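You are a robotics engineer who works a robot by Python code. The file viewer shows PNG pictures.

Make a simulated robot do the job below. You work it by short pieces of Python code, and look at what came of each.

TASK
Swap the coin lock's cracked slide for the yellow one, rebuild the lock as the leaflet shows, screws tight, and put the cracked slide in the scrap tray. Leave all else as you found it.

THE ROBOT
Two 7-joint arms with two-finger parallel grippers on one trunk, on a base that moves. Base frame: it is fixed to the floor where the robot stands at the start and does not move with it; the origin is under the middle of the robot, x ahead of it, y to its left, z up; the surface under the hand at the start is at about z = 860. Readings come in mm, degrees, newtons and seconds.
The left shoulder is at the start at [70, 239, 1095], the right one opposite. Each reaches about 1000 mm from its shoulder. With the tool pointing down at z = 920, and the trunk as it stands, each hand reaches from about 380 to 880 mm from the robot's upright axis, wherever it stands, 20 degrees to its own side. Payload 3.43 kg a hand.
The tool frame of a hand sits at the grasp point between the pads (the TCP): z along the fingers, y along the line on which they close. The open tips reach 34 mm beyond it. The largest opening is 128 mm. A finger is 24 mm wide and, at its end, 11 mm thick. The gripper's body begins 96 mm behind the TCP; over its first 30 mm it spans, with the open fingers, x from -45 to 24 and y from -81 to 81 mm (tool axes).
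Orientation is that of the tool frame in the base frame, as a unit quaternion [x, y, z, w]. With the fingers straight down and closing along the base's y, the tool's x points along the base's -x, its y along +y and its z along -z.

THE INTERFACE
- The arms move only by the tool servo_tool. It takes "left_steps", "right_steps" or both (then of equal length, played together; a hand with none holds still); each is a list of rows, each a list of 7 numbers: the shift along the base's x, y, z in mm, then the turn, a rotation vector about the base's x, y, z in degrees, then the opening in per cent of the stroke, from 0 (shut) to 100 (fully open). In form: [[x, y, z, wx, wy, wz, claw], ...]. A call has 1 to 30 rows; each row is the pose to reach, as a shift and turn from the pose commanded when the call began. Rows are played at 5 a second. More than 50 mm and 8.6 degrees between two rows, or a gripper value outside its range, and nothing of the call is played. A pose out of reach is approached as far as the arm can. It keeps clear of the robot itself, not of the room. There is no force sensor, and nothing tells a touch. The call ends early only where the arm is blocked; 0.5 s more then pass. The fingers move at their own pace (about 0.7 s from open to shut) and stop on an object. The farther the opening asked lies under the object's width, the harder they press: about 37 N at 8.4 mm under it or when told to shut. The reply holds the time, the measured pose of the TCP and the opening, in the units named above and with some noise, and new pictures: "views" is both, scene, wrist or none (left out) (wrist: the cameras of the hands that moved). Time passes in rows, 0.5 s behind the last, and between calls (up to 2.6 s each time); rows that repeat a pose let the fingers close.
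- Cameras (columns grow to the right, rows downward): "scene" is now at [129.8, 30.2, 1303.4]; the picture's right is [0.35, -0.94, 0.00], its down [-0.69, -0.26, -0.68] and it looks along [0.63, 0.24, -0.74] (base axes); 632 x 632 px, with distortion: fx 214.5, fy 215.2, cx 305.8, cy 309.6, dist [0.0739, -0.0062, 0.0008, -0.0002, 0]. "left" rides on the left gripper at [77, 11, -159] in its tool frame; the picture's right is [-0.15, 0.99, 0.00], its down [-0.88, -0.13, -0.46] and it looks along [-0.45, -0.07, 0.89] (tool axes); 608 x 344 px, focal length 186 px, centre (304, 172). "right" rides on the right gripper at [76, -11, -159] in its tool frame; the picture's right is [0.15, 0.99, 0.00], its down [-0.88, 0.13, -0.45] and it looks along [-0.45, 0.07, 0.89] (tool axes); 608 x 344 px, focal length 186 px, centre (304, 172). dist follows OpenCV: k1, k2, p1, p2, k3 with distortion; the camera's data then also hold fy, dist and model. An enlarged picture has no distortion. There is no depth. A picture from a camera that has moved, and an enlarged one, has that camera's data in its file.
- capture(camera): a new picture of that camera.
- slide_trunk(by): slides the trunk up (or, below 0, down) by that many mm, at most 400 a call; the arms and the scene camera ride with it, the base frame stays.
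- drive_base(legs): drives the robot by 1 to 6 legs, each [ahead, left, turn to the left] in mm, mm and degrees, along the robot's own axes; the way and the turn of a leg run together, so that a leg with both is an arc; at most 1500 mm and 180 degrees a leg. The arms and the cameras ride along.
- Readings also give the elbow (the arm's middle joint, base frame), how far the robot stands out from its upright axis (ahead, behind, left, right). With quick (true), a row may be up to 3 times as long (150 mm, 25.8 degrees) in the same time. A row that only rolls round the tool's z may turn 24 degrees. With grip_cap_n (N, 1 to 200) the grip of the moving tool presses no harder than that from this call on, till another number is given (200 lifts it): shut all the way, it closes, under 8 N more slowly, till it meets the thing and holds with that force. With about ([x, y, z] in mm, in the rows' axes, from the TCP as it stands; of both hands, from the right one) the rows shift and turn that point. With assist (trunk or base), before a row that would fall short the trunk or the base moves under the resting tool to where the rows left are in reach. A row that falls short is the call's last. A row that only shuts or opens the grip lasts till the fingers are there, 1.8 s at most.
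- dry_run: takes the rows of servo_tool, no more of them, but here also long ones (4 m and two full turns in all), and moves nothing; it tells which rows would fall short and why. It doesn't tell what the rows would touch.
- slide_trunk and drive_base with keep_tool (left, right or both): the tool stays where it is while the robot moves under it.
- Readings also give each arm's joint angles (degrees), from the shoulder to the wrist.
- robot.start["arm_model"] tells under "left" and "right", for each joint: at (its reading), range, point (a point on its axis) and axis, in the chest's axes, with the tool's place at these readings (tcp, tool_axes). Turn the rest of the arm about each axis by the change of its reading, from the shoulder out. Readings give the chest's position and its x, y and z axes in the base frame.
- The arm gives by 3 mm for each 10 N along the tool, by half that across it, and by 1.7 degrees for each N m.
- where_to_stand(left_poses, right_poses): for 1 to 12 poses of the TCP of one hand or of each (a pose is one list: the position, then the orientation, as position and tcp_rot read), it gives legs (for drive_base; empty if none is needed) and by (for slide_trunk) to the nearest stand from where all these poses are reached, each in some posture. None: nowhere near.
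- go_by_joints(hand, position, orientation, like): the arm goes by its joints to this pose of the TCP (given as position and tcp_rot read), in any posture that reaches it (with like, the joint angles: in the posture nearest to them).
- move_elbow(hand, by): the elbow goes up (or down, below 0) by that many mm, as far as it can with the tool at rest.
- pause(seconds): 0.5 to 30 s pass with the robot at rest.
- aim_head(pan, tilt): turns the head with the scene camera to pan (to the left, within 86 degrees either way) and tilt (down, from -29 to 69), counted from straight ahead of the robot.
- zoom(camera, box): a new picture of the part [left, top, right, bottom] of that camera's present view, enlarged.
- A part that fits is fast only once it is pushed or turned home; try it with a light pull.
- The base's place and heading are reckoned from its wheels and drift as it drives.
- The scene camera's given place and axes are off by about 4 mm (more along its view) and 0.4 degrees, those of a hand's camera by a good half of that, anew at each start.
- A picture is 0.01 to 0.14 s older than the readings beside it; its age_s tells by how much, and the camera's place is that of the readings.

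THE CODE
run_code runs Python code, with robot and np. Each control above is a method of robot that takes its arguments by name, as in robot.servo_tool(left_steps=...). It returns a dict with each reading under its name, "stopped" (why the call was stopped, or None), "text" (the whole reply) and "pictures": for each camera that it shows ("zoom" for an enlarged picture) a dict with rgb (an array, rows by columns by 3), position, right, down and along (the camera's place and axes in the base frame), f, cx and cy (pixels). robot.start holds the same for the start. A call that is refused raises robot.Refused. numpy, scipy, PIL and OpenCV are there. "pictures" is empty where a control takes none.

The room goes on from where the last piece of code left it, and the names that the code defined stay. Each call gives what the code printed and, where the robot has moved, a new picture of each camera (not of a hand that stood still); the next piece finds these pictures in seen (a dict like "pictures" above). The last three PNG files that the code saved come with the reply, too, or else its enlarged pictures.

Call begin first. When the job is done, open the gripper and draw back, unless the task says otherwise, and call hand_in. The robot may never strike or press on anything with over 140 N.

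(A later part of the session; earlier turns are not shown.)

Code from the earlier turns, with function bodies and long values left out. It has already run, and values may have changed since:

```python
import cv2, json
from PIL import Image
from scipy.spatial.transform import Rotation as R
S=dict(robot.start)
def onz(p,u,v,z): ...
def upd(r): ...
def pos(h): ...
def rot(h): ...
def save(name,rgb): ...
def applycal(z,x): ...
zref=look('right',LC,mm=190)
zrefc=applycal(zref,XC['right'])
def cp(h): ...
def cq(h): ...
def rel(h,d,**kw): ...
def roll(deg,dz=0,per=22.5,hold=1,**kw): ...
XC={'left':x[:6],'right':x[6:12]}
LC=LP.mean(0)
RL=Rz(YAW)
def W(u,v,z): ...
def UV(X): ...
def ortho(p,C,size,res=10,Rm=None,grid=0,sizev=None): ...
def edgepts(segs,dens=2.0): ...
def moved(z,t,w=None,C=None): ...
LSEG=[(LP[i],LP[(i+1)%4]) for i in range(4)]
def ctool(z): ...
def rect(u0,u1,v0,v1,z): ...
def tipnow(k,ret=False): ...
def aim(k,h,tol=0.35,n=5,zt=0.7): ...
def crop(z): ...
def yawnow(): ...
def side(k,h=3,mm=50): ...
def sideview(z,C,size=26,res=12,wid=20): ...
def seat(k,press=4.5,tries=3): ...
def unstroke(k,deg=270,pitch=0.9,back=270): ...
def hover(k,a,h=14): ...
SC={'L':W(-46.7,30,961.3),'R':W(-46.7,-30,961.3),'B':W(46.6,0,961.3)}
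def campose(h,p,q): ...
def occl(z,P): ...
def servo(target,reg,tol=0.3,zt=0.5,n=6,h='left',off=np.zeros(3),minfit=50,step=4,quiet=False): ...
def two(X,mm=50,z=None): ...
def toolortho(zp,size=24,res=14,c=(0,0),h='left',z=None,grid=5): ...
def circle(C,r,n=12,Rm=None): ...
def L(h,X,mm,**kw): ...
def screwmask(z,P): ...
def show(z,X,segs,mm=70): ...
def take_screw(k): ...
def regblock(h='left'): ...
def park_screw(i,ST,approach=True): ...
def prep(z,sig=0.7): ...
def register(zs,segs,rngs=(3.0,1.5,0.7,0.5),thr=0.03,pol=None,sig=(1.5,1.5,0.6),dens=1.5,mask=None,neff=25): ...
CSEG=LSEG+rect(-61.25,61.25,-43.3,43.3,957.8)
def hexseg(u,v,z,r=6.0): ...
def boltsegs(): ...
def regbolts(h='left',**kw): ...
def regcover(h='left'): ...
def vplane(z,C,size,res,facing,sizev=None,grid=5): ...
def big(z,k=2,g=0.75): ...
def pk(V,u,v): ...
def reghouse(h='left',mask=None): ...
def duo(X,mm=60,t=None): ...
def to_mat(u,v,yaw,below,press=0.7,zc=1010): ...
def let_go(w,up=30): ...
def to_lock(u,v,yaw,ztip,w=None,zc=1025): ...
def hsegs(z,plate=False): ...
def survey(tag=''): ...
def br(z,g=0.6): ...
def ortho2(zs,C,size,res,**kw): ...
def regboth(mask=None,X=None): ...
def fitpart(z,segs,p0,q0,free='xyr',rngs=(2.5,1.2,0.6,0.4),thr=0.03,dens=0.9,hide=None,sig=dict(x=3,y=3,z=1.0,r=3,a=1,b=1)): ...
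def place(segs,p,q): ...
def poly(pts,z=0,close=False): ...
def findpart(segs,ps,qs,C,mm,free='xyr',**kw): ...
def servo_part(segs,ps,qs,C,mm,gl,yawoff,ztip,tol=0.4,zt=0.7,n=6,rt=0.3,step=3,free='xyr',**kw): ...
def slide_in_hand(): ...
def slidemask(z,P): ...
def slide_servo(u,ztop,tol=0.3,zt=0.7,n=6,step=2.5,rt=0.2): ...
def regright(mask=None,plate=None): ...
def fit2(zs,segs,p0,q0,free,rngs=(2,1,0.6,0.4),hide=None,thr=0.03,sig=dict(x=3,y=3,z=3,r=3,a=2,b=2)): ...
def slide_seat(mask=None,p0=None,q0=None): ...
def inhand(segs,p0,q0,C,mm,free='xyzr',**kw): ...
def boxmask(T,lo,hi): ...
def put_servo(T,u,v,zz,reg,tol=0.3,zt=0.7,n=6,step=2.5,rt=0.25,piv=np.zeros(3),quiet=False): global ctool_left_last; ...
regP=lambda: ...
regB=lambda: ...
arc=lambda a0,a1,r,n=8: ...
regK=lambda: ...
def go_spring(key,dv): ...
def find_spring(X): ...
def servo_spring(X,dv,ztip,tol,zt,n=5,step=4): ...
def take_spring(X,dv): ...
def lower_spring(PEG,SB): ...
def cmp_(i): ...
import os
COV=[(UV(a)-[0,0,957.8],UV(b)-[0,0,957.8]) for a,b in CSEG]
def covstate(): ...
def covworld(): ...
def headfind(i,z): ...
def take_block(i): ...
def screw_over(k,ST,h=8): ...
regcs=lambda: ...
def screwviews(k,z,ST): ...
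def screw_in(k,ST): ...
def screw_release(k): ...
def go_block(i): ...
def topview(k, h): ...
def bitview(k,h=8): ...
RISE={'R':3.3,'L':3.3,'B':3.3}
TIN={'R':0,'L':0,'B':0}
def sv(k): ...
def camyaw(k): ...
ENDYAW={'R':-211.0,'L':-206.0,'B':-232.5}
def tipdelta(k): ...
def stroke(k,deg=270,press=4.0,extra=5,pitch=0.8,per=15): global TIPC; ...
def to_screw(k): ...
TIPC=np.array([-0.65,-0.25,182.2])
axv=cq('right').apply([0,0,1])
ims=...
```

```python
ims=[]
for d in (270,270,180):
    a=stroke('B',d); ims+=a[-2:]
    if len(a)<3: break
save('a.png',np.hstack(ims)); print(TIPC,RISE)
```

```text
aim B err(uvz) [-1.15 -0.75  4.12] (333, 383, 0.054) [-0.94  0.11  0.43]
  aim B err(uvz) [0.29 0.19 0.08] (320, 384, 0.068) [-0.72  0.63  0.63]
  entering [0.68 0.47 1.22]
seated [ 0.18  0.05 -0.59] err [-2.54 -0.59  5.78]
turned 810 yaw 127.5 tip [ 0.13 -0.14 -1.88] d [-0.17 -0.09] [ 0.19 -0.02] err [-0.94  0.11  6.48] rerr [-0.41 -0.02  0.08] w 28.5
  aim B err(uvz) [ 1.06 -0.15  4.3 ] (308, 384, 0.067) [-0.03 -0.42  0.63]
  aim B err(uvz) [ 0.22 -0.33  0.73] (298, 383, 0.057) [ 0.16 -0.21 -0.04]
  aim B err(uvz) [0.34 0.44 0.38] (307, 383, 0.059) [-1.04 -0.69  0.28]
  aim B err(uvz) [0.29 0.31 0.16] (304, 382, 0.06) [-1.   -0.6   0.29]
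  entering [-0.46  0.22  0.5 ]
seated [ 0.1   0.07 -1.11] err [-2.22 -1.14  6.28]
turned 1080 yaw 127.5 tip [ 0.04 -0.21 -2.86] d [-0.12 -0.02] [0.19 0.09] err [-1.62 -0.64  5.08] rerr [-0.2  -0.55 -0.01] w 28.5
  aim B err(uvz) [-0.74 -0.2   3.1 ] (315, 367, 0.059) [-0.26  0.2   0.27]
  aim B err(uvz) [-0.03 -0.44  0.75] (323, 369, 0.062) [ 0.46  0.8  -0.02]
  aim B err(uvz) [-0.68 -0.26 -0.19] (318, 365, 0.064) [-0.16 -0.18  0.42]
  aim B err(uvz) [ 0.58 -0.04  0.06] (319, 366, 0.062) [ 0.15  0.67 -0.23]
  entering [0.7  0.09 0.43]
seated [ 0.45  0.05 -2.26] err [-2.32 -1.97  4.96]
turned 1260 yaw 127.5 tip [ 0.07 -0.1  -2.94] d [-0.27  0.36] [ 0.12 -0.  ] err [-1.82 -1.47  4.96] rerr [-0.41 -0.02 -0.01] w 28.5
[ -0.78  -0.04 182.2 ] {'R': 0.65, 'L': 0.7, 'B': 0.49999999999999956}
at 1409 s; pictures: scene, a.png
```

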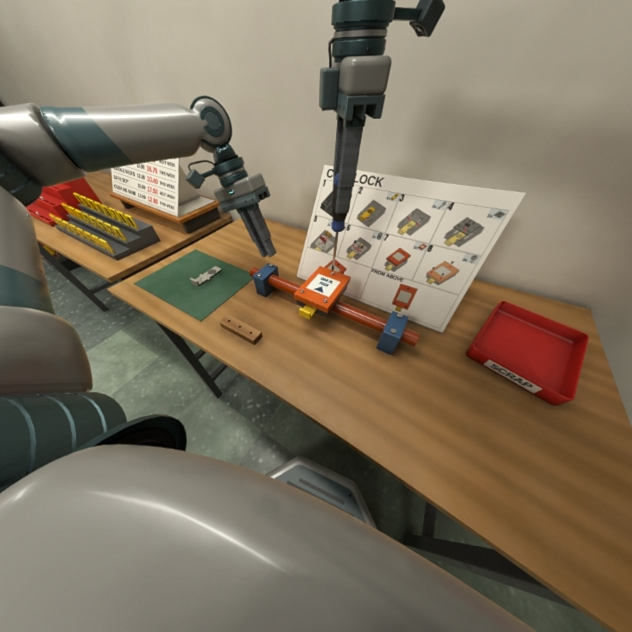

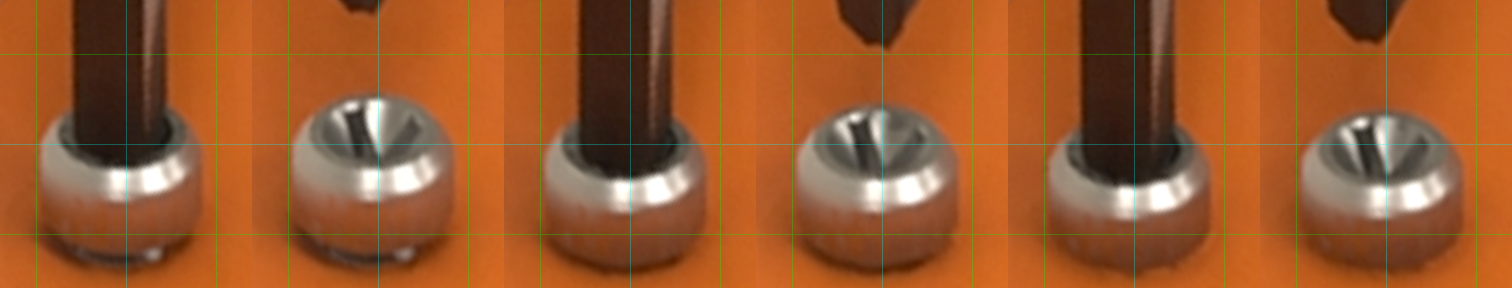

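```python
def twist(n=2):
    w=[]
    for i in range(n):
        if i: upd(robot.pause(seconds=0.5))
        w.append((rot('right')*cq('right').inv()).as_rotvec(degrees=True)[2])
    return float(np.mean(w))
def finestep(k,d):
    roll(d,dz=-0.8*d/360,per=min(abs(d),7.5)); TIN[k]+=d
    X=tipnow(k); tw=twist(1); print(TIN[k],'yaw',round(yawnow(),1),'twist',round(tw,2),'tip',UV(X)-UV(SC[k]),'dz',round((pos('right')-cp('right'))[2],1),'w',S['right_width'])
    return tw,X[2]-SC[k][2]
def sv2(k): return sideview(br(side(k),0.8),SC[k]+[0,0,1],14,14,11)
k='B'; RISE['B']=0.75
roll(-275); ok=seat(k,press=4.5,tries=2); ims=[sv2(k)]
if ok:
    TIN[k]-=5
    for d in (35,30,30,15,15,15,15,15,15):
        tw,zz=finestep(k,d); ims.append(sv2(k))
        if tw>0.7: break
save('a.png',np.hstack(ims))
```

```text
aim B err(uvz) [-0.29  0.44  4.15] (292, 383, 0.078) [0.21 0.59 0.46]
  aim B err(uvz) [0.38 0.25 0.69] (301, 383, 0.058) [-0.9   0.26 -0.3 ]
  aim B err(uvz) [-0.26  0.6  -0.96] (295, 384, 0.066) [-0.12 -0.13  0.41]
  aim B err(uvz) [-0.38 -0.28 -0.45] (315, 384, 0.067) [-0.13  0.87  0.74]
  entering [ 0.41 -0.74  0.45]
seated [ 0.18 -0.08 -1.95] err [-1.44 -0.12  7.19]
1290 yaw 7.5 twist 0.19 tip [ 0.28  0.11 -2.32] dz 7.2 w 28.5
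1320 yaw -22.5 twist -0.18 tip [ 0.32 -0.03 -2.56] dz 7.2 w 28.5
1350 yaw -52.5 twist -0.17 tip [ 0.38 -0.05 -2.8 ] dz 7.2 w 28.5
1365 yaw -67.5 twist -0.22 tip [ 0.46  0.03 -2.68] dz 7.2 w 28.5
1380 yaw -82.5 twist -0.23 tip [ 0.4  -0.07 -3.  ] dz 7.7 w 28.5
1395 yaw -97.5 twist -0.13 tip [ 0.41 -0.08 -3.04] dz 7.7 w 28.5
1410 yaw -112.5 twist -0.11 tip [ 0.42 -0.06 -3.1 ] dz 7.7 w 28.5
1425 yaw -127.5 twist 0.11 tip [ 0.31 -0.09 -3.23] dz 7.7 w 28.5
1440 yaw -142.5 twist 0.13 tip [ 0.33 -0.11 -3.19] dz 7.7 w 28.5
at 1426 s; pictures: scene, right, a.png
```

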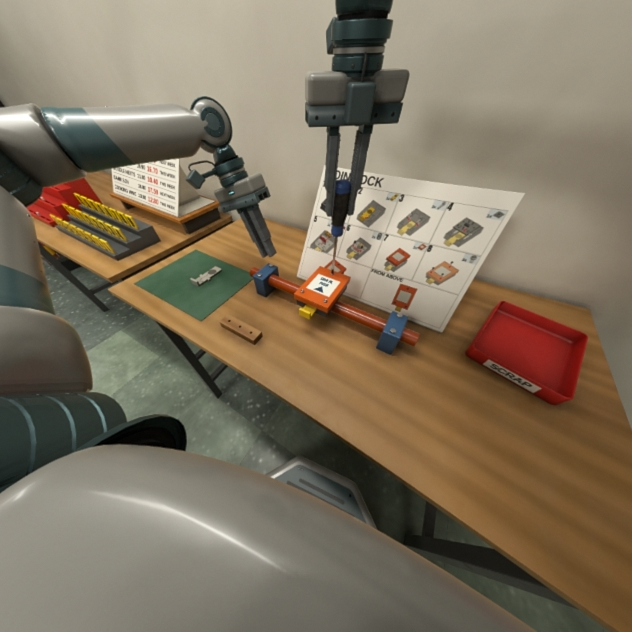

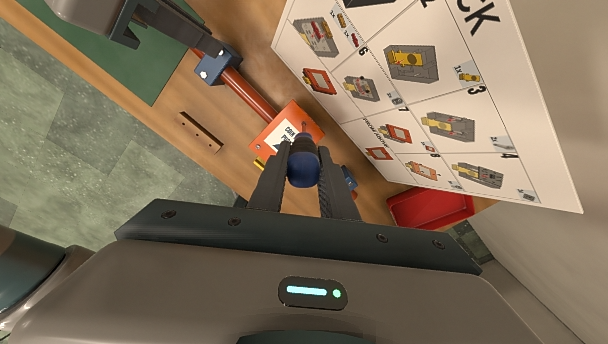

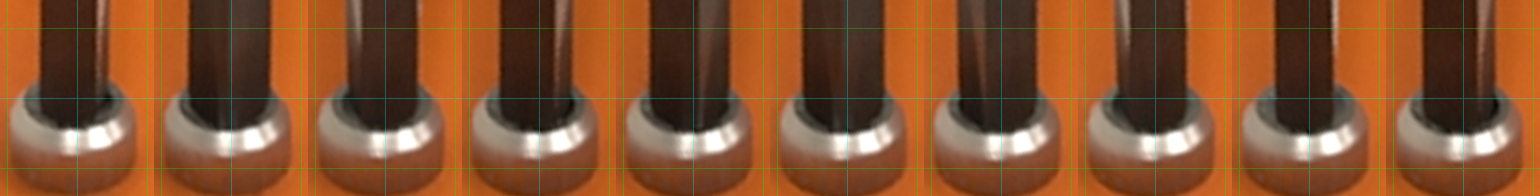

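```python
ims=[]
for i in range(8):
    tw,zz=finestep(k,6); ims.append(sv2(k))
    if tw>0.75 or zz>-2.5: break
save('a.png',cv2.resize(np.hstack(ims),None,fx=1.25,fy=1.25,interpolation=cv2.INTER_CUBIC))
```

```text
1446 yaw -148.5 twist -0.21 tip [-1.77  0.02 -2.97] dz 6.7 w 28.5
1452 yaw -154.5 twist -0.01 tip [-1.99  0.1  -2.81] dz 7.2 w 28.5
1458 yaw -160.5 twist -0.23 tip [ 0.06 -0.16 -3.79] dz 6.0 w 28.5
1464 yaw -166.5 twist 0.15 tip [-2.32 -0.18 -2.89] dz 6.1 w 28.5
1470 yaw -172.5 twist -0.04 tip [ 0.16 -0.19 -3.  ] dz 6.5 w 28.5
1476 yaw -178.5 twist -0.0 tip [ 0.18 -0.24 -3.03] dz 6.8 w 28.5
1482 yaw 175.5 twist -0.23 tip [ 0.19 -0.24 -2.99] dz 6.8 w 28.5
1488 yaw 169.5 twist 0.08 tip [ 0.05 -0.3  -3.47] dz 6.8 w 28.5
at 1432 s; pictures: scene, right, a.png
```

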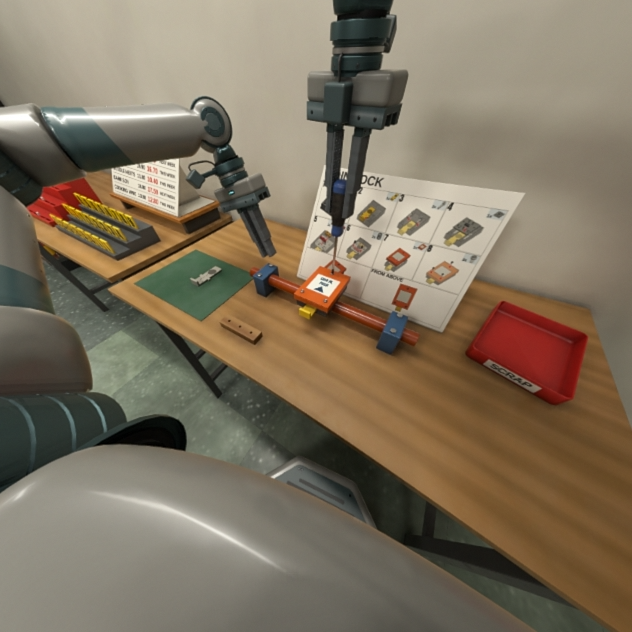

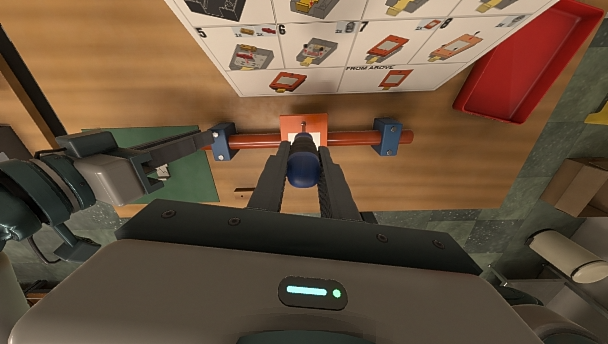

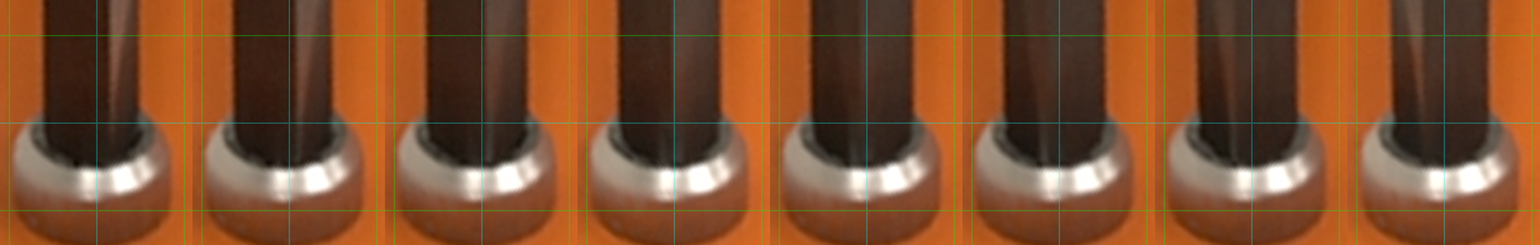

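```python
ims=[]
for i in range(9):
    tw,zz=finestep(k,7.5); ims.append(sv2(k))
    if tw>0.6 or zz>-2.4: break
print(S['right_joint angles'])
save('a.png',cv2.resize(np.hstack(ims),None,fx=1.12,fy=1.12,interpolation=cv2.INTER_CUBIC))
```

```text
1495.5 yaw 162.0 twist 0.07 tip [ 0.08 -0.32 -3.41] dz 7.1 w 28.5
1503.0 yaw 154.5 twist 0.17 tip [ 0.11 -0.31 -3.23] dz 7.1 w 28.5
1510.5 yaw 147.0 twist 0.24 tip [ 0.13 -0.34 -3.19] dz 7.2 w 28.5
1518.0 yaw 139.5 twist 0.14 tip [ 0.11 -0.3  -3.28] dz 7.2 w 28.5
1525.5 yaw 132.0 twist 0.1 tip [ 0.13 -0.36 -3.3 ] dz 7.2 w 28.5
1533.0 yaw 124.5 twist -0.0 tip [ 0.07 -0.4  -3.83] dz 5.2 w 28.5
1540.5 yaw 117.0 twist -0.07 tip [ 0.08 -0.35 -3.59] dz 5.2 w 28.5
1548.0 yaw 109.5 twist 0.25 tip [ 0.08 -0.43 -3.52] dz 5.2 w 28.5
1555.5 yaw 102.0 twist 0.21 tip [ 0.16 -0.42 -3.52] dz 5.3 w 28.5
[142.7, -8.4, -126.5, 72.0, -25.6, 79.2, 143.1]
at 1439 s; pictures: scene, right, a.png
```

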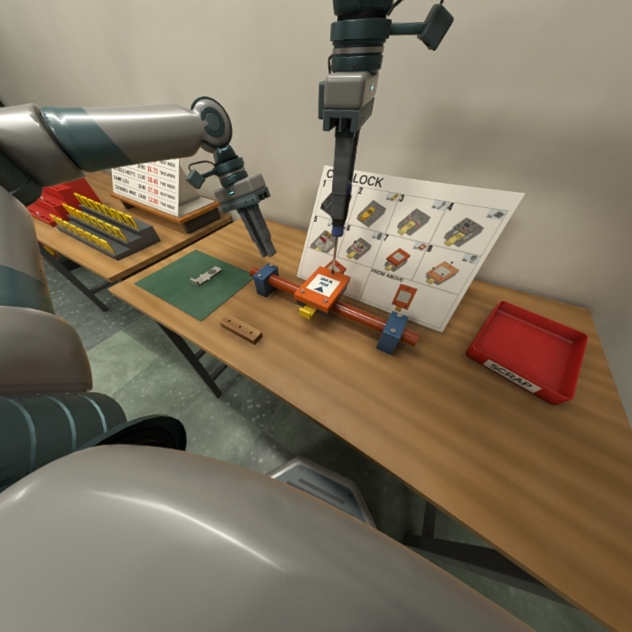

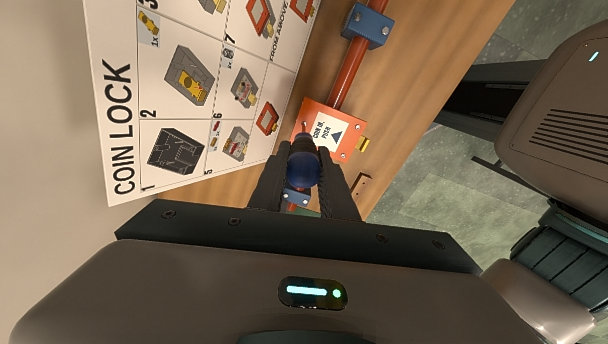

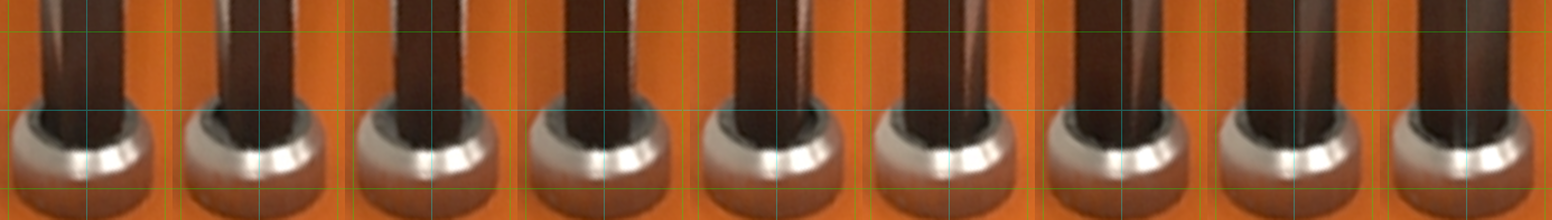

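```python
rel('right',[0,0,16],step=3,verbose=False); ENDYAW['B']=-258.0
def headz(k,z0=0.3,ret=False):
    zs=side(k,h=1,mm=40)
    segs=circle(np.zeros(3),3.5,n=24)
    p,q,info=fitpart(zs,segs,SC[k]+[0,0,z0],RL,'xz',rngs=(0.6,0.4,0.3),dens=0.3,thr=0.01)
    return (p,zs,info)
ims=[]
for k_ in 'LRB':
    zs=br(side(k_,h=0,mm=40),0.8); ims.append(sideview(zs,SC[k_]+[0,0,0],14,34,13))
save('a.png',np.hstack(ims))
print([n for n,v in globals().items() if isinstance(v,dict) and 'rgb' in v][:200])
```

```text
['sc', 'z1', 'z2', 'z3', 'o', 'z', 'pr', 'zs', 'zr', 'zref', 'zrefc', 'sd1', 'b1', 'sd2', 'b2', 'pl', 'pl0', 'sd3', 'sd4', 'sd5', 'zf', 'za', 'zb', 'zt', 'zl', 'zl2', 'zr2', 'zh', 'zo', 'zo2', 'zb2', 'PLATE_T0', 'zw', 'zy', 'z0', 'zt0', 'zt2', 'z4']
at 1441 s; pictures: scene, right, a.png
```

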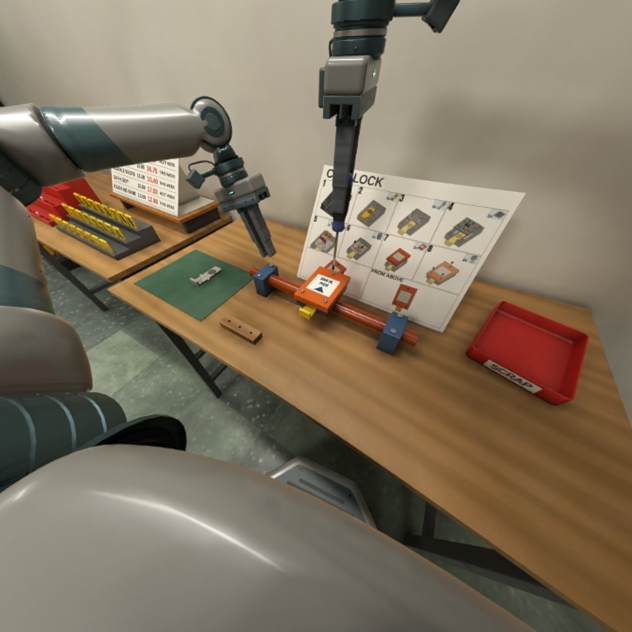

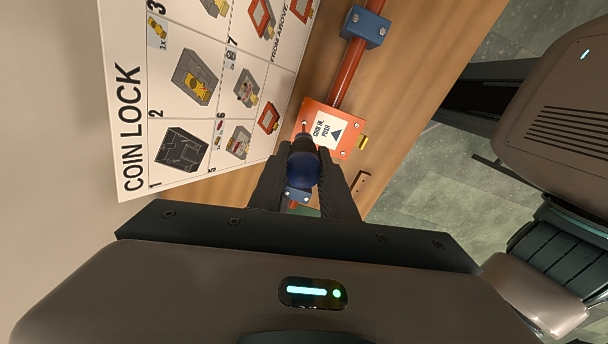

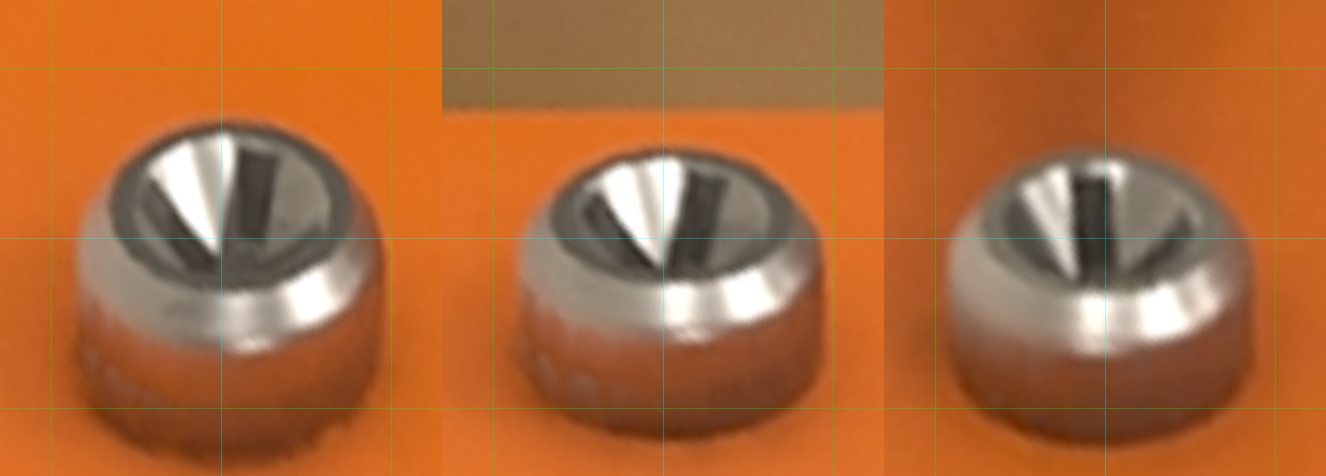

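```python
fs=sorted(os.listdir('pics'),key=lambda s:(len(s.split('_')[0]),s)); print(len(fs),fs[:6],fs[-6:])
im=Image.open('pics/'+[f for f in fs if 'zoom' in f][-1]); print(im.size,im.info)
print(UV(zref['position']),zref['f'],zref.get('cam'),UV(zrefc['position']),zrefc['f'])
```

```text
7172 ['000_left.json', '000_left.png', '000_right.json', '000_right.png', '000_scene.json', '000_scene.png'] ['4430_left.json', '4430_left.png', '4430_right.json', '4430_right.png', '4430_scene.json', '4430_scene.png']
(608, 344) {}
[ -55.17  -13.15 1193.8 ] 751.1 right [ -53.54  -10.72 1198.6 ] 751.1
at 1441 s; pictures: none, as the robot has not moved
```

```python
import json
zf_=[f for f in fs if f.endswith('zoom.json')]
d=json.load(open('pics/'+zf_[-1])); print(zf_[-1],d)
```

```text
4429_zoom.json {'position': [509.7, 393.6, 1132.7], 'right': [0.311, 0.8759, -0.3688], 'down': [0.8742, -0.1114, 0.4727], 'along': [0.3731, -0.4694, -0.8003], 'f': 1484.7, 'cx': 1184.0, 'cy': 248.0, 'age_s': 0.02}
at 1441 s; pictures: none, as the robot has not moved
```

```python
def loadz(f):
    d=json.load(open('pics/'+f)); z={k:(np.array(v) if isinstance(v,list) else v) for k,v in d.items()}
    z['rgb']=np.array(Image.open('pics/'+f.replace('.json','.png')).convert('RGB')); return z
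cam0=np.array([509.7,393.6,1132.7]); lst=[]
for f in zf_:
    d=json.load(open('pics/'+f))
    if np.linalg.norm(np.array(d['position'])-cam0)<25:
        z={k:(np.array(v) if isinstance(v,list) else v) for k,v in d.items()}
        X=onz(z,304,172,964); lst.append((f,round(d['f']),UV(X).round(0)[:2].tolist(),d['position']))
print(len(lst))
last=None
for i,l in enumerate(lst):
    key=(l[1]>1100, tuple(np.round(np.array(l[2])/25)))
    if l[1]>1100 and key!=last: print(i,l,'| prev',lst[i-1][:3]); last=key
```

```text
309
0 ('585_zoom.json', 1485, [-47.0, -33.0], [508.4, 397.6, 1132.8]) | prev ('4429_zoom.json', 1485, [45.0, 4.0])
24 ('715_zoom.json', 1485, [-47.0, -39.0], [509.1, 397.7, 1132.8]) | prev ('713_zoom.json', 806, [-2.0, 9.0])
26 ('736_zoom.json', 1485, [-47.0, -31.0], [508.6, 397.5, 1132.7]) | prev ('734_zoom.json', 812, [-2.0, 10.0])
56 ('891_zoom.json', 1485, [-47.0, 30.0], [508.7, 397.4, 1132.7]) | prev ('889_zoom.json', 812, [-2.0, 10.0])
98 ('1108_zoom.json', 1485, [48.0, -1.0], [508.2, 396.1, 1133.2]) | prev ('1106_zoom.json', 806, [-2.0, 10.0])
140 ('3584_zoom.json', 1485, [-47.0, 29.0], [507.9, 395.5, 1133.9]) | prev ('3582_zoom.json', 808, [-1.0, 10.0])
142 ('3588_zoom.json', 1485, [-46.0, -32.0], [507.9, 395.5, 1133.9]) | prev ('3586_zoom.json', 808, [-1.0, 10.0])
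144 ('3592_zoom.json', 1485, [47.0, -0.0], [507.9, 395.5, 1133.9]) | prev ('3590_zoom.json', 808, [-1.0, 10.0])
146 ('3607_zoom.json', 1485, [-46.0, -41.0], [508.4, 395.2, 1133.7]) | prev ('3605_zoom.json', 812, [-2.0, 10.0])
150 ('3664_zoom.json', 1485, [-47.0, -31.0], [508.4, 395.2, 1134.0]) | prev ('3662_zoom.json', 812, [-1.0, 10.0])
190 ('3879_zoom.json', 1485, [-47.0, 29.0], [507.8, 394.4, 1134.3]) | prev ('3877_zoom.json', 812, [-2.0, 10.0])
220 ('4061_zoom.json', 1485, [47.0, -0.0], [507.7, 394.6, 1134.2]) | prev ('4059_zoom.json', 812, [-2.0, 10.0])
304 ('4421_zoom.json', 1485, [-47.0, 33.0], [509.7, 393.6, 1132.7]) | prev ('4419_zoom.json', 800, [-2.0, 10.0])
306 ('4425_zoom.json', 1485, [-47.0, -26.0], [509.7, 393.6, 1132.7]) | prev ('4423_zoom.json', 800, [-2.0, 10.0])
308 ('4429_zoom.json', 1485, [45.0, 4.0], [509.7, 393.6, 1132.7]) | prev ('4427_zoom.json', 800, [-2.0, 10.0])
at 1441 s; pictures: none, as the robot has not moved
```

```python
def oldside(i):
    a=loadz(lst[i-1][0]) if i>0 and lst[i-1][1]<1100 else loadz(lst[i+1][0]); b=loadz(lst[i][0])
    for z in (a,b): z['cam']='left'; z['w']=16
    b['position']=a['position'].copy()
    a=applycal(a,XC['left']); b=applycal(b,XC['left'])
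    r=register(a,LSEG); return moved(b,r['t']),r['fit']
rows=[]
for k_,ii in (('R',(0,2,4,306)),('L',(56,58,60,304)),('B',(98,100,102,308))):
    row=[]
    for i in ii:
        try:
            z,f=oldside(i); print(k_,lst[i][0],lst[i][1],f); row.append(sideview(br(z,0.8),SC[k_],13,26,12))
        except Exception as e: print(e); row.append(np.zeros((338,312,3),np.uint8))
    rows.append(np.hstack(row))
save('a.png',np.vstack(rows))
```

```text
R 585_zoom.json 1485 (160, 160, 0.059)
R 592_zoom.json 1485 (160, 160, 0.059)
R 612_zoom.json 1485 (55, 55, 0.016)
R 4425_zoom.json 1485 (160, 160, 0.035)
L 891_zoom.json 1485 (160, 160, 0.055)
L 896_zoom.json 1485 (160, 160, 0.052)
L 901_zoom.json 1485 (160, 160, 0.053)
L 4421_zoom.json 1485 (160, 160, 0.031)
B 1108_zoom.json 1485 (160, 160, 0.052)
B 1113_zoom.json 1485 (160, 160, 0.045)
B 1118_zoom.json 1485 (160, 160, 0.047)
B 4429_zoom.json 1485 (160, 160, 0.033)
at 1441 s; pictures: a.png
```

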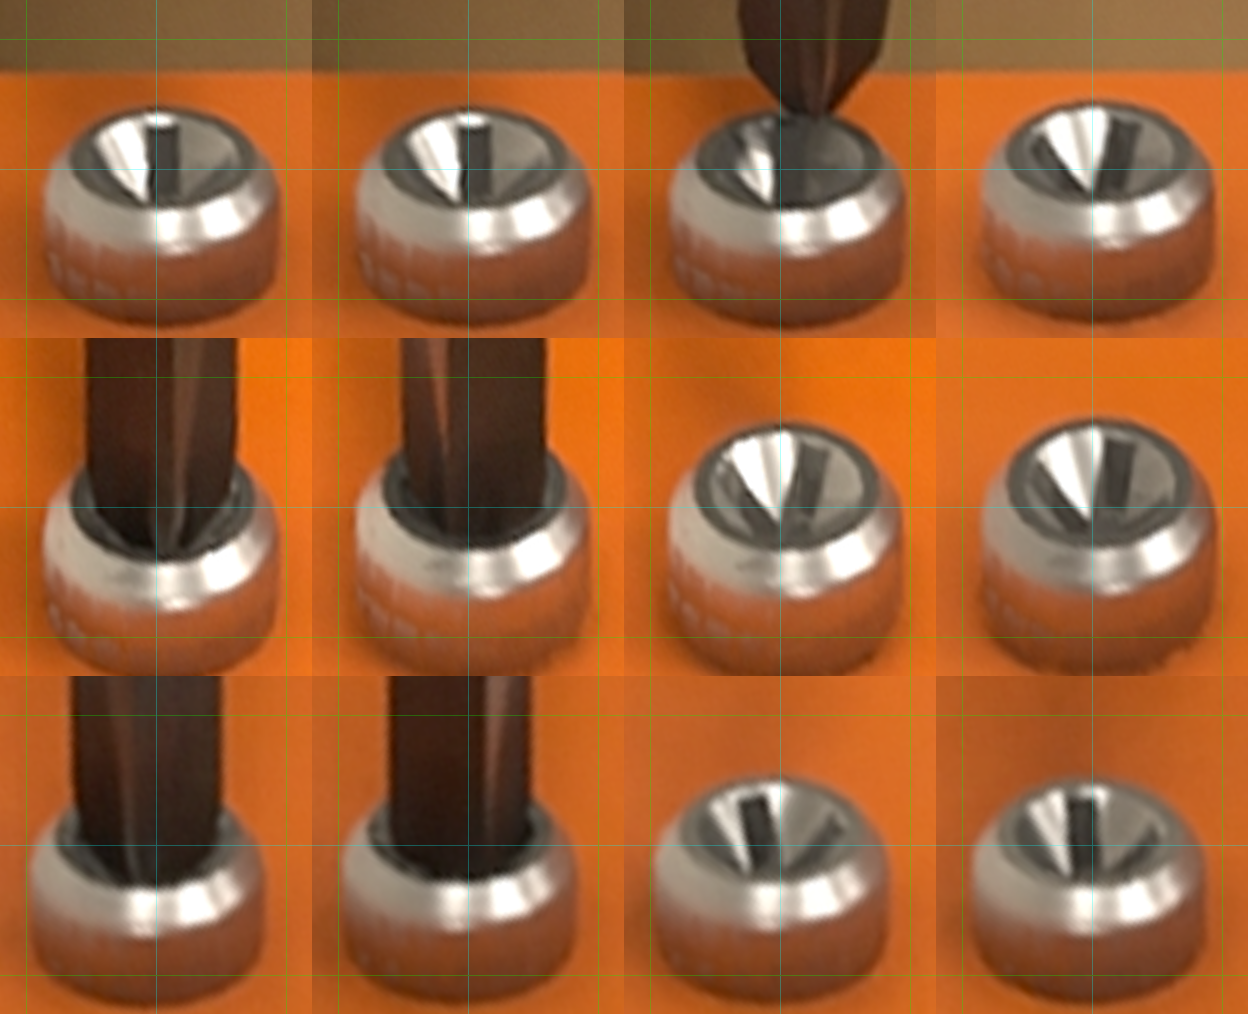

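```python
def rimimg(z,k_):
    d=SC[k_]-z['position']; d[2]=0; d/=np.linalg.norm(d); up=np.array([0,0,1.]); lf=np.cross(up,d)
    return cv2.cvtColor(ortho(z,SC[k_],18,30,R.from_matrix(np.c_[up,lf,np.cross(up,lf)]),grid=0,sizev=14),cv2.COLOR_RGB2GRAY).astype(np.float32)
def shiftz(ref,im):
    T=ref[270+int(1.7*30):270+int(4.6*30),210-100:210+100]
    c=cv2.matchTemplate(im,T,cv2.TM_CCOEFF_NORMED); i,j=np.unravel_index(c.argmax(),c.shape)
    di=0.5*(c[i-1,j]-c[i+1,j])/(c[i-1,j]-2*c[i,j]+c[i+1,j]) if 0<i<c.shape[0]-1 else 0
    return round(-(i+di-(270+int(1.7*30)))/30,2),round((j-110)/30,2),round(float(c.max()),2)
REF={'R':rimimg(oldside(0)[0],'R'),'L':rimimg(oldside(56)[0],'L'),'B':rimimg(oldside(98)[0],'B')}
for rng,k_ in ((range(98,140,2),'B'),(list(range(220,304,2))+[308],'B')):
    print(k_,[ (lst[i][0][:4],shiftz(REF[k_],rimimg(oldside(i)[0],k_))[0]) for i in rng])
print('R',[shiftz(REF['R'],rimimg(oldside(i)[0],'R'))[0] for i in list(range(0,56,2))])
print('R',[shiftz(REF['R'],rimimg(oldside(i)[0],'R'))[0] for i in [142]+list(range(150,190,2))+[306]])
print('L',[shiftz(REF['L'],rimimg(oldside(i)[0],'L'))[0] for i in list(range(56,98,2))])
print('L',[shiftz(REF['L'],rimimg(oldside(i)[0],'L'))[0] for i in [140]+list(range(190,220,2))+[304]])
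```

```text
B [('1108', np.float64(-0.0)), ('1113', np.float64(0.22)), ('1118', np.float64(0.25)), ('1134', np.float64(0.22)), ('1139', np.float64(0.82)), ('1144', np.float64(0.84)), ('1167', np.float64(0.82)), ('1172', np.float64(1.43)), ('1177', np.float64(1.45)), ('1196', np.float64(1.43)), ('1201', np.float64(2.03)), ('1206', np.float64(2.09)), ('1222', np.float64(2.08)), ('1227', np.float64(2.66)), ('1232', np.float64(2.62)), ('1251', np.float64(2.57)), ('1256', np.float64(3.13)), ('1261', np.float64(3.1)), ('1283', np.float64(2.92)), ('1288', np.float64(3.13)), ('1293', np.float64(3.05))]
B [('4061', np.float64(3.15)), ('4070', np.float64(2.55)), ('4075', np.float64(2.58)), ('4091', np.float64(2.56)), ('4100', np.float64(1.94)), ('4105', np.float64(1.96)), ('4122', np.float64(1.98)), ('4131', np.float64(1.33)), ('4136', np.float64(1.36)), ('4158', np.float64(1.35)), ('4167', np.float64(0.73)), ('4172', np.float64(0.75)), ('4194', np.float64(0.74)), ('4203', np.float64(0.34)), ('4208', np.float64(0.39)), ('4231', np.float64(0.43)), ('4238', np.float64(0.33)), ('4245', np.float64(0.27)), ('4252', np.float64(0.2)), ('4259', np.float64(0.16)), ('4266', np.float64(0.12)), ('4273', np.float64(0.09)), ('4280', np.float64(0.07)), ('4287', np.float64(0.03)), ('4294', np.float64(0.04)), ('4302', np.float64(0.06)), ('4309', np.float64(0.04)), ('4316', np.float64(0.07)), ('4323', np.float64(0.05)), ('4330', np.float64(0.06)), ('4337', np.float64(0.07)), ('4344', np.float64(0.08)), ('4351', np.float64(0.07)), ('4359', np.float64(0.08)), ('4366', np.float64(0.08)), ('4373', np.float64(0.1)), ('4380', np.float64(0.1)), ('4387', np.float64(0.11)), ('4394', np.float64(0.12)), ('4401', np.float64(0.12)), ('4408', np.float64(0.14)), ('4415', np.float64(0.15)), ('4429', np.float64(0.09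))]
R [np.float64(-0.0), np.float64(-0.01), np.float64(-0.06), np.float64(-0.04), np.float64(-0.09), np.float64(0.16), np.float64(0.97), np.float64(0.4), np.float64(0.39), np.float64(1.01), np.float64(1.05), np.float64(1.06), np.float64(1.03), np.float64(1.04), np.float64(1.66), np.float64(1.66), np.float64(1.66), np.float64(2.26), np.float64(2.27), np.float64(2.28), np.float64(2.84), np.float64(2.88), np.float64(2.85), np.float64(3.11), np.float64(3.13), np.float64(3.37), np.float64(3.08), np.float64(3.34)]
R [np.float64(3.16), np.float64(3.18), np.float64(3.17), np.float64(3.14), np.float64(3.14), np.float64(3.06), np.float64(2.84), np.float64(2.66), np.float64(2.65), np.float64(2.66), np.float64(2.04), np.float64(2.04), np.float64(2.02), np.float64(1.41), np.float64(1.42), np.float64(1.43), np.float64(0.8), np.float64(0.81), np.float64(0.81), np.float64(0.2), np.float64(0.19), np.float64(0.23)]
L [np.float64(-0.0), np.float64(0.48), np.float64(0.5), np.float64(0.5), np.float64(1.09), np.float64(1.1), np.float64(1.11), np.float64(1.71), np.float64(1.72), np.float64(1.72), np.float64(2.3), np.float64(2.32), np.float64(2.33), np.float64(2.91), np.float64(2.93), np.float64(2.93), np.float64(3.1), np.float64(3.14), np.float64(3.06), np.float64(3.16), np.float64(3.4)]
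L [np.float64(3.25), np.float64(3.23), np.float64(2.63), np.float64(2.64), np.float64(2.61), np.float64(2.04), np.float64(2.04), np.float64(2.03), np.float64(1.43), np.float64(1.43), np.float64(1.41), np.float64(0.82), np.float64(0.82), np.float64(0.81), np.float64(0.38), np.float64(0.41), np.float64(0.63)]
at 1441 s; pictures: none, as the robot has not moved
```

```python
def hz(k_):
    return float(shiftz(REF[k_],rimimg(side(k_),k_))[0])
k='B'; RISE['B']=0.45
roll(-5); ok=seat(k,press=3.5,tries=2)
print('start',hz(k))
def camtwist():
    z=L('right',LC*0.7+SC[k]*0.3,220); z=register(z,CSEG)
    p,q,info=fitpart(z,COV,W(0,0,957.8),RL,'xyzr',rngs=(1.0,0.6,0.4))
    return round((rot('right')*cq('right').inv()).as_rotvec(degrees=True)[2]-info['x']['r'],2)
if ok:
    for i in range(4):
        roll(-22,per=7.5); TIN[k]-=22
        print(TIN[k],'yaw',round(yawnow(),1),'h',hz(k),'twist',round(twist(1),2),camtwist())
save('a.png',sv(k))
```

```text
aim B err(uvz) [ 1.47 -0.63  4.78] (271, 360, 0.067) [-0.38 -0.9  -0.13]
  aim B err(uvz) [-0.35 -0.2   0.77] (271, 356, 0.045) [-0.58 -0.27 -0.47]
  aim B err(uvz) [-0.37  0.74 -0.78] (270, 358, 0.045) [ 0.4  -0.43 -0.38]
  aim B err(uvz) [-0.4   0.36  0.09] (274, 357, 0.043) [-0.19  0.26 -0.39]
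  entering [-0.09 -0.35  0.69]
seated [-0.05 -0.32 -3.29] err [-0.88 -0.58  5.36]
start 0.11
1533.5 yaw 129.0 h 0.09 twist -0.75 -0.72
1511.5 yaw 151.0 h 0.09 twist -0.46 -0.36
1489.5 yaw 173.0 h 0.08 twist -0.5 -0.89
1467.5 yaw -165.0 h 0.09 twist -0.55 -0.98
at 1450 s; pictures: scene, right, a.png
```

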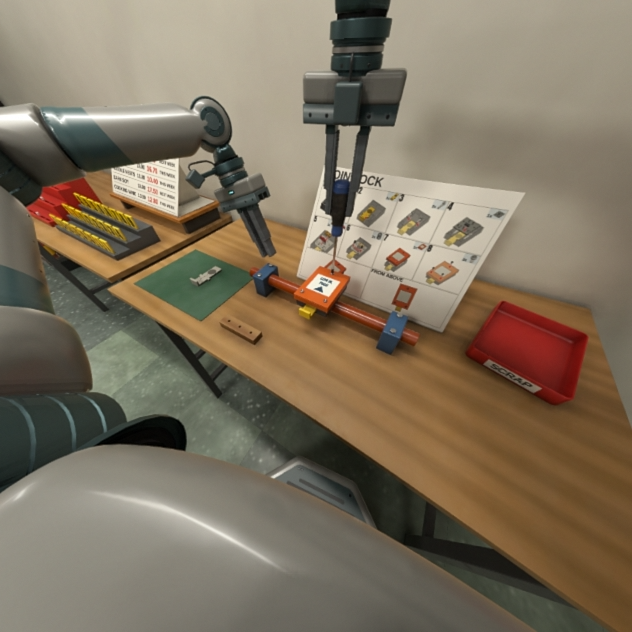

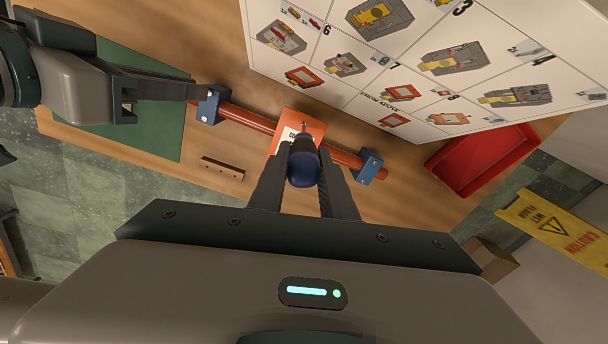

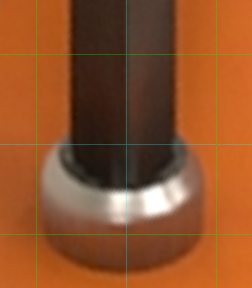

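```python
for i in range(6):
    roll(-22,per=7.5); TIN[k]-=22
    h=hz(k); print(TIN[k],'yaw',round(yawnow(),1),'h',h,'twist',round(twist(1),2),camtwist())
    if h>0.25: break
save('a.png',sv(k))
```

```text
1445.5 yaw -143.0 h 0.07 twist -0.31 -0.46
1423.5 yaw -121.0 h 0.09 twist -0.53 -0.73
1401.5 yaw -99.0 h 0.14 twist -0.69 -0.78
1379.5 yaw -77.0 h 0.19 twist -0.22 -0.26
1357.5 yaw -55.0 h 0.22 twist -0.15 -0.1
1335.5 yaw -33.0 h 0.28 twist -0.49 -0.5
at 1456 s; pictures: scene, right, a.png
```

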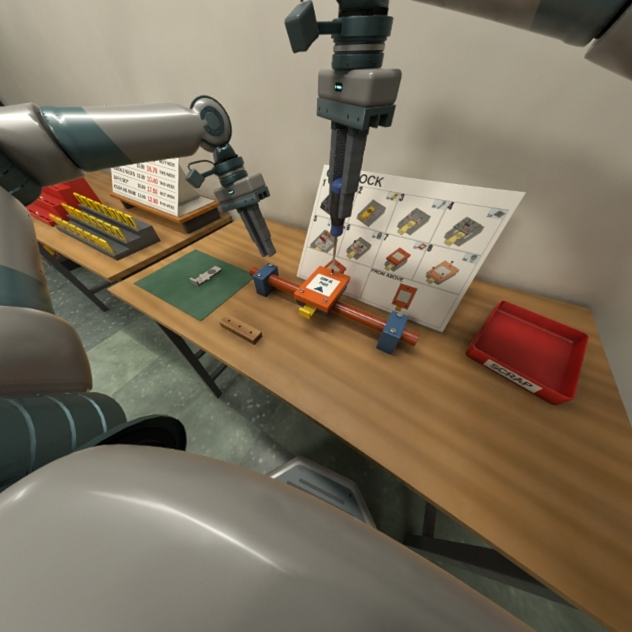

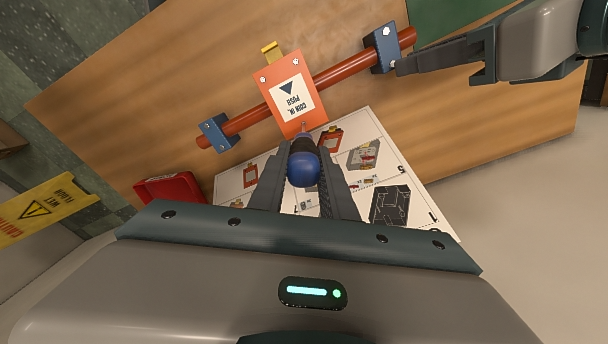

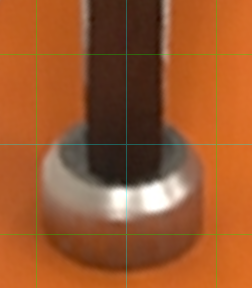

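```python
LOG=[]
def logstep(k,d):
    r=roll(d,per=min(abs(d),10)); TIN[k]+=d
    h=hz(k); tw=twist(1); ct=camtwist(); LOG.append((k,TIN[k],d,h,tw,ct))
    print(TIN[k],'yaw',round(yawnow(),1),'h',h,'twist',round(tw,2),ct,'dz',round((pos('right')-cp('right'))[2],1),'J7',S['right_joint angles'][6])
    return h,tw,ct
for i in range(22):
    h,tw,ct=logstep(k,10)
    if min(tw,ct)>0.7: break
save('a.png',sv(k))
```

```text
1345.5 yaw -43.0 h 0.26 twist -0.18 -0.22 dz 5.6 J7 -49.5
1355.5 yaw -53.0 h 0.24 twist -0.18 -0.27 dz 5.6 J7 -39.7
1365.5 yaw -63.0 h 0.2 twist -0.23 -0.13 dz 5.6 J7 -30.3
1375.5 yaw -73.0 h 0.19 twist 0.16 0.3 dz 6.6 J7 -20.8
1385.5 yaw -83.0 h 0.18 twist -0.3 -0.31 dz 6.6 J7 -11.1
1395.5 yaw -93.0 h 0.15 twist 0.02 0.05 dz 6.6 J7 -2.4
1405.5 yaw -103.0 h 0.14 twist -0.25 -0.26 dz 6.6 J7 7.4
1415.5 yaw -113.0 h 0.12 twist 0.13 0.09 dz 5.9 J7 16.4
1425.5 yaw -123.0 h 0.09 twist -0.07 -0.12 dz 5.6 J7 26.2
1435.5 yaw -133.0 h 0.09 twist -0.22 -0.31 dz 5.9 J7 35.4
1445.5 yaw -143.0 h 0.09 twist -0.09 -0.1 dz 6.3 J7 44.4
1455.5 yaw -153.0 h 0.09 twist -0.12 -0.25 dz 7.0 J7 53.2
1465.5 yaw -163.0 h 0.08 twist -0.02 -0.23 dz 7.0 J7 62.1
1475.5 yaw -173.0 h 0.08 twist 0.0 -0.19 dz 7.0 J7 71.3
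1485.5 yaw 177.0 h 0.09 twist 0.0 -0.2 dz 7.0 J7 80.3
1495.5 yaw 167.0 h 0.1 twist -0.23 -0.32 dz 7.0 J7 88.6
1505.5 yaw 157.0 h 0.12 twist 0.06 0.07 dz 7.0 J7 97.3
1515.5 yaw 147.0 h 0.12 twist 0.13 0.47 dz 7.1 J7 106.0
1525.5 yaw 137.0 h 0.13 twist 0.08 0.25 dz 6.0 J7 114.4
1535.5 yaw 127.0 h 0.13 twist 0.07 0.12 dz 6.2 J7 123.0
1545.5 yaw 117.0 h 0.14 twist 0.34 0.42 dz 7.1 J7 131.4
1555.5 yaw 107.0 h 0.15 twist 0.24 0.2 dz 7.0 J7 139.9
at 1474 s; pictures: scene, right, a.png
```

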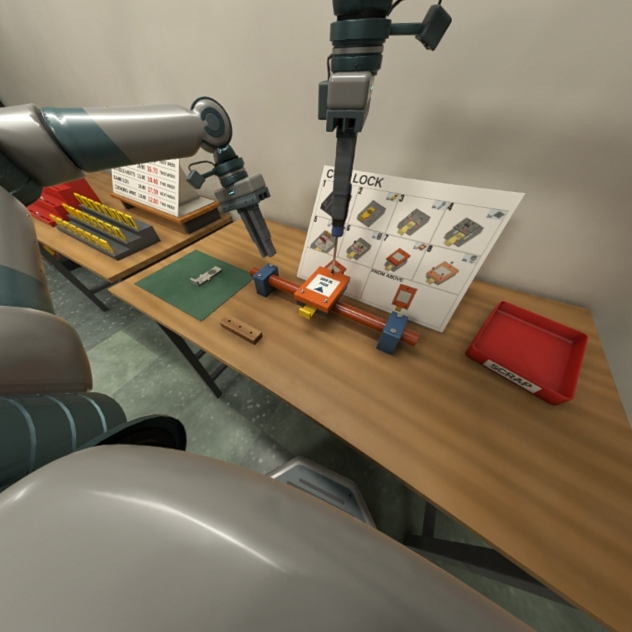

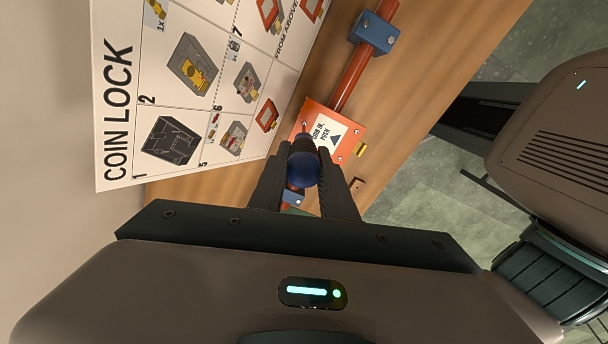

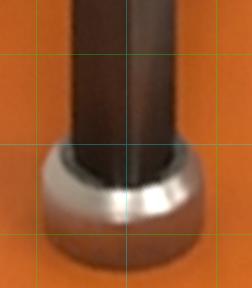

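```python
rel('right',[0,0,14],step=3,verbose=False)
roll(-185); ok=seat(k,press=3.5,tries=2); TIN[k]-=5
print('idle twist',twist(1),camtwist())
if ok:
    for i in range(12):
        h,tw,ct=logstep(k,10)
        if (tw+ct)/2>0.55: break
save('a.png',sv(k))
```

```text
aim B err(uvz) [-0.38  0.55  3.32] (314, 382, 0.068) [ 0.12 -1.   -0.36]
  aim B err(uvz) [-0.81  0.27  0.04] (301, 382, 0.044) [-0.03  0.44 -0.21]
  aim B err(uvz) [-0.32  0.01  0.99] (309, 382, 0.049) [-0.4   0.21 -0.2 ]
  aim B err(uvz) [ 0.5   0.15 -0.48] (311, 381, 0.055) [ 0.39 -0.24 -0.24]
  entering [ 0.13 -0.66 -0.06]
seated [ 0.2  -0.27 -3.15] err [-2.2  -0.78  5.7 ]
idle twist -0.045430810258989984 -0.07
1560.5 yaw -78.0 h 0.16 twist 0.29 0.32 dz 5.7 J7 -16.5
1570.5 yaw -88.0 h 0.18 twist 0.32 0.3 dz 5.6 J7 -7.3
1580.5 yaw -98.0 h 0.22 twist 0.28 0.12 dz 5.7 J7 2.2
1590.5 yaw -108.0 h 0.22 twist 0.26 0.19 dz 5.6 J7 11.8
1600.5 yaw -118.0 h 0.24 twist 0.47 0.33 dz 5.6 J7 20.6
1610.5 yaw -128.0 h 0.24 twist 0.51 0.43 dz 4.2 J7 30.0
1620.5 yaw -138.0 h 0.25 twist 0.61 0.47 dz 4.2 J7 38.9
1630.5 yaw -148.0 h 0.26 twist 0.82 0.77 dz 5.8 J7 48.0
at 1487 s; pictures: scene, right, a.png
```

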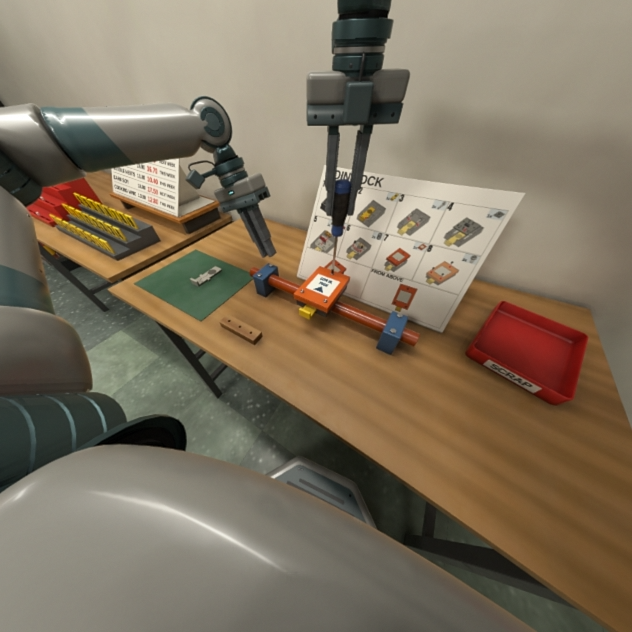

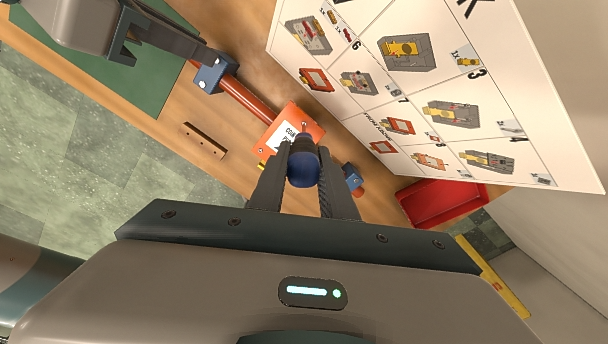

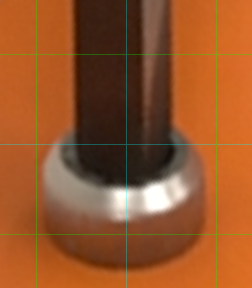

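```python
roll(-4); rel('right',[0,0,14],step=3,verbose=False); print('B',hz('B'),'L',hz('L'),'R',hz('R'))
roll(58-4+4)   # bring the wrist to about -206
print(yawnow())
k='L'; RISE['L']=0.85; to_screw('L')
roll(-275); ok=seat(k,press=3.5,tries=2); TIN[k]-=5
print('idle twist',twist(1),camtwist(),hz(k))
if ok:
    for d in (45,40,40,20,20,15,15,15,15,15,15,15,15):
        h,tw,ct=logstep(k,d)
        if (tw+ct)/2>0.55: break
save('a.png',sv(k))
```

```text
B 0.21 L 0.81 R 0.47
158.00000000000003
  aim L err(uvz) [-0.2  -0.81  9.68] (279, 341, 0.075) [-0.72 -0.8  -0.41]
  aim L err(uvz) [-0.17 -0.55 -0.81] (293, 345, 0.068) [-1.   -1.78 -0.15]
right t 1494.0 cmd [ 464.58  162.66 1152.82] err [0.22 0.84 1.48] rerr [ 0.07 -0.14  0.05] w 28.5 J [142.0, -7.1, -109.4, 79.2, -34.0, 81.4, 108.9]
  aim L err(uvz) [-0.71 -3.24  7.84] (350, 408, 0.08) [-1.1  -1.35 -0.08]
  aim L err(uvz) [-0.5   1.65 -0.87] (313, 409, 0.098) [-0.53 -0.03 -0.58]
  aim L err(uvz) [ 0.49 -0.73  1.01] (348, 412, 0.064) [-0.81 -0.91 -0.59]
  aim L err(uvz) [-0.2  -0.44  0.42] (313, 408, 0.095) [-0.47 -0.64 -0.49]
  entering [-0.14  0.16  0.23]
seated [-0.48 -0.57 -2.94] err [-1.24 -1.72  4.44]
idle twist -0.1757880505933123 -0.28 0.8
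1300 yaw 24.0 h 0.7 twist 0.22 0.18 dz 5.3 J7 -105.6
1340 yaw -16.0 h 0.61 twist -0.04 -0.1 dz 5.2 J7 -68.9
1380 yaw -56.0 h 0.52 twist 0.08 0.02 dz 4.4 J7 -34.0
1400 yaw -76.0 h 0.46 twist -0.41 -0.65 dz 4.1 J7 -16.0
1420 yaw -96.0 h 0.34 twist -0.16 -0.29 dz 4.1 J7 0.4
1435 yaw -111.0 h 0.41 twist -0.02 -0.06 dz 4.0 J7 12.5
1450 yaw -126.0 h 0.42 twist 0.1 -0.06 dz 4.0 J7 24.9
1465 yaw -141.0 h 0.41 twist -0.09 -0.24 dz 4.5 J7 36.8
1480 yaw -156.0 h 0.41 twist 0.34 0.23 dz 6.3 J7 50.3
1495 yaw -171.0 h 0.41 twist 0.07 -0.06 dz 6.3 J7 66.6
1510 yaw 174.0 h 0.41 twist 0.23 0.19 dz 6.3 J7 81.2
1525 yaw 159.0 h 0.43 twist 0.09 0.1 dz 6.3 J7 96.8
1540 yaw 144.0 h 0.42 twist 0.26 0.35 dz 3.4 J7 111.5
at 1516 s; pictures: scene, right, a.png
```

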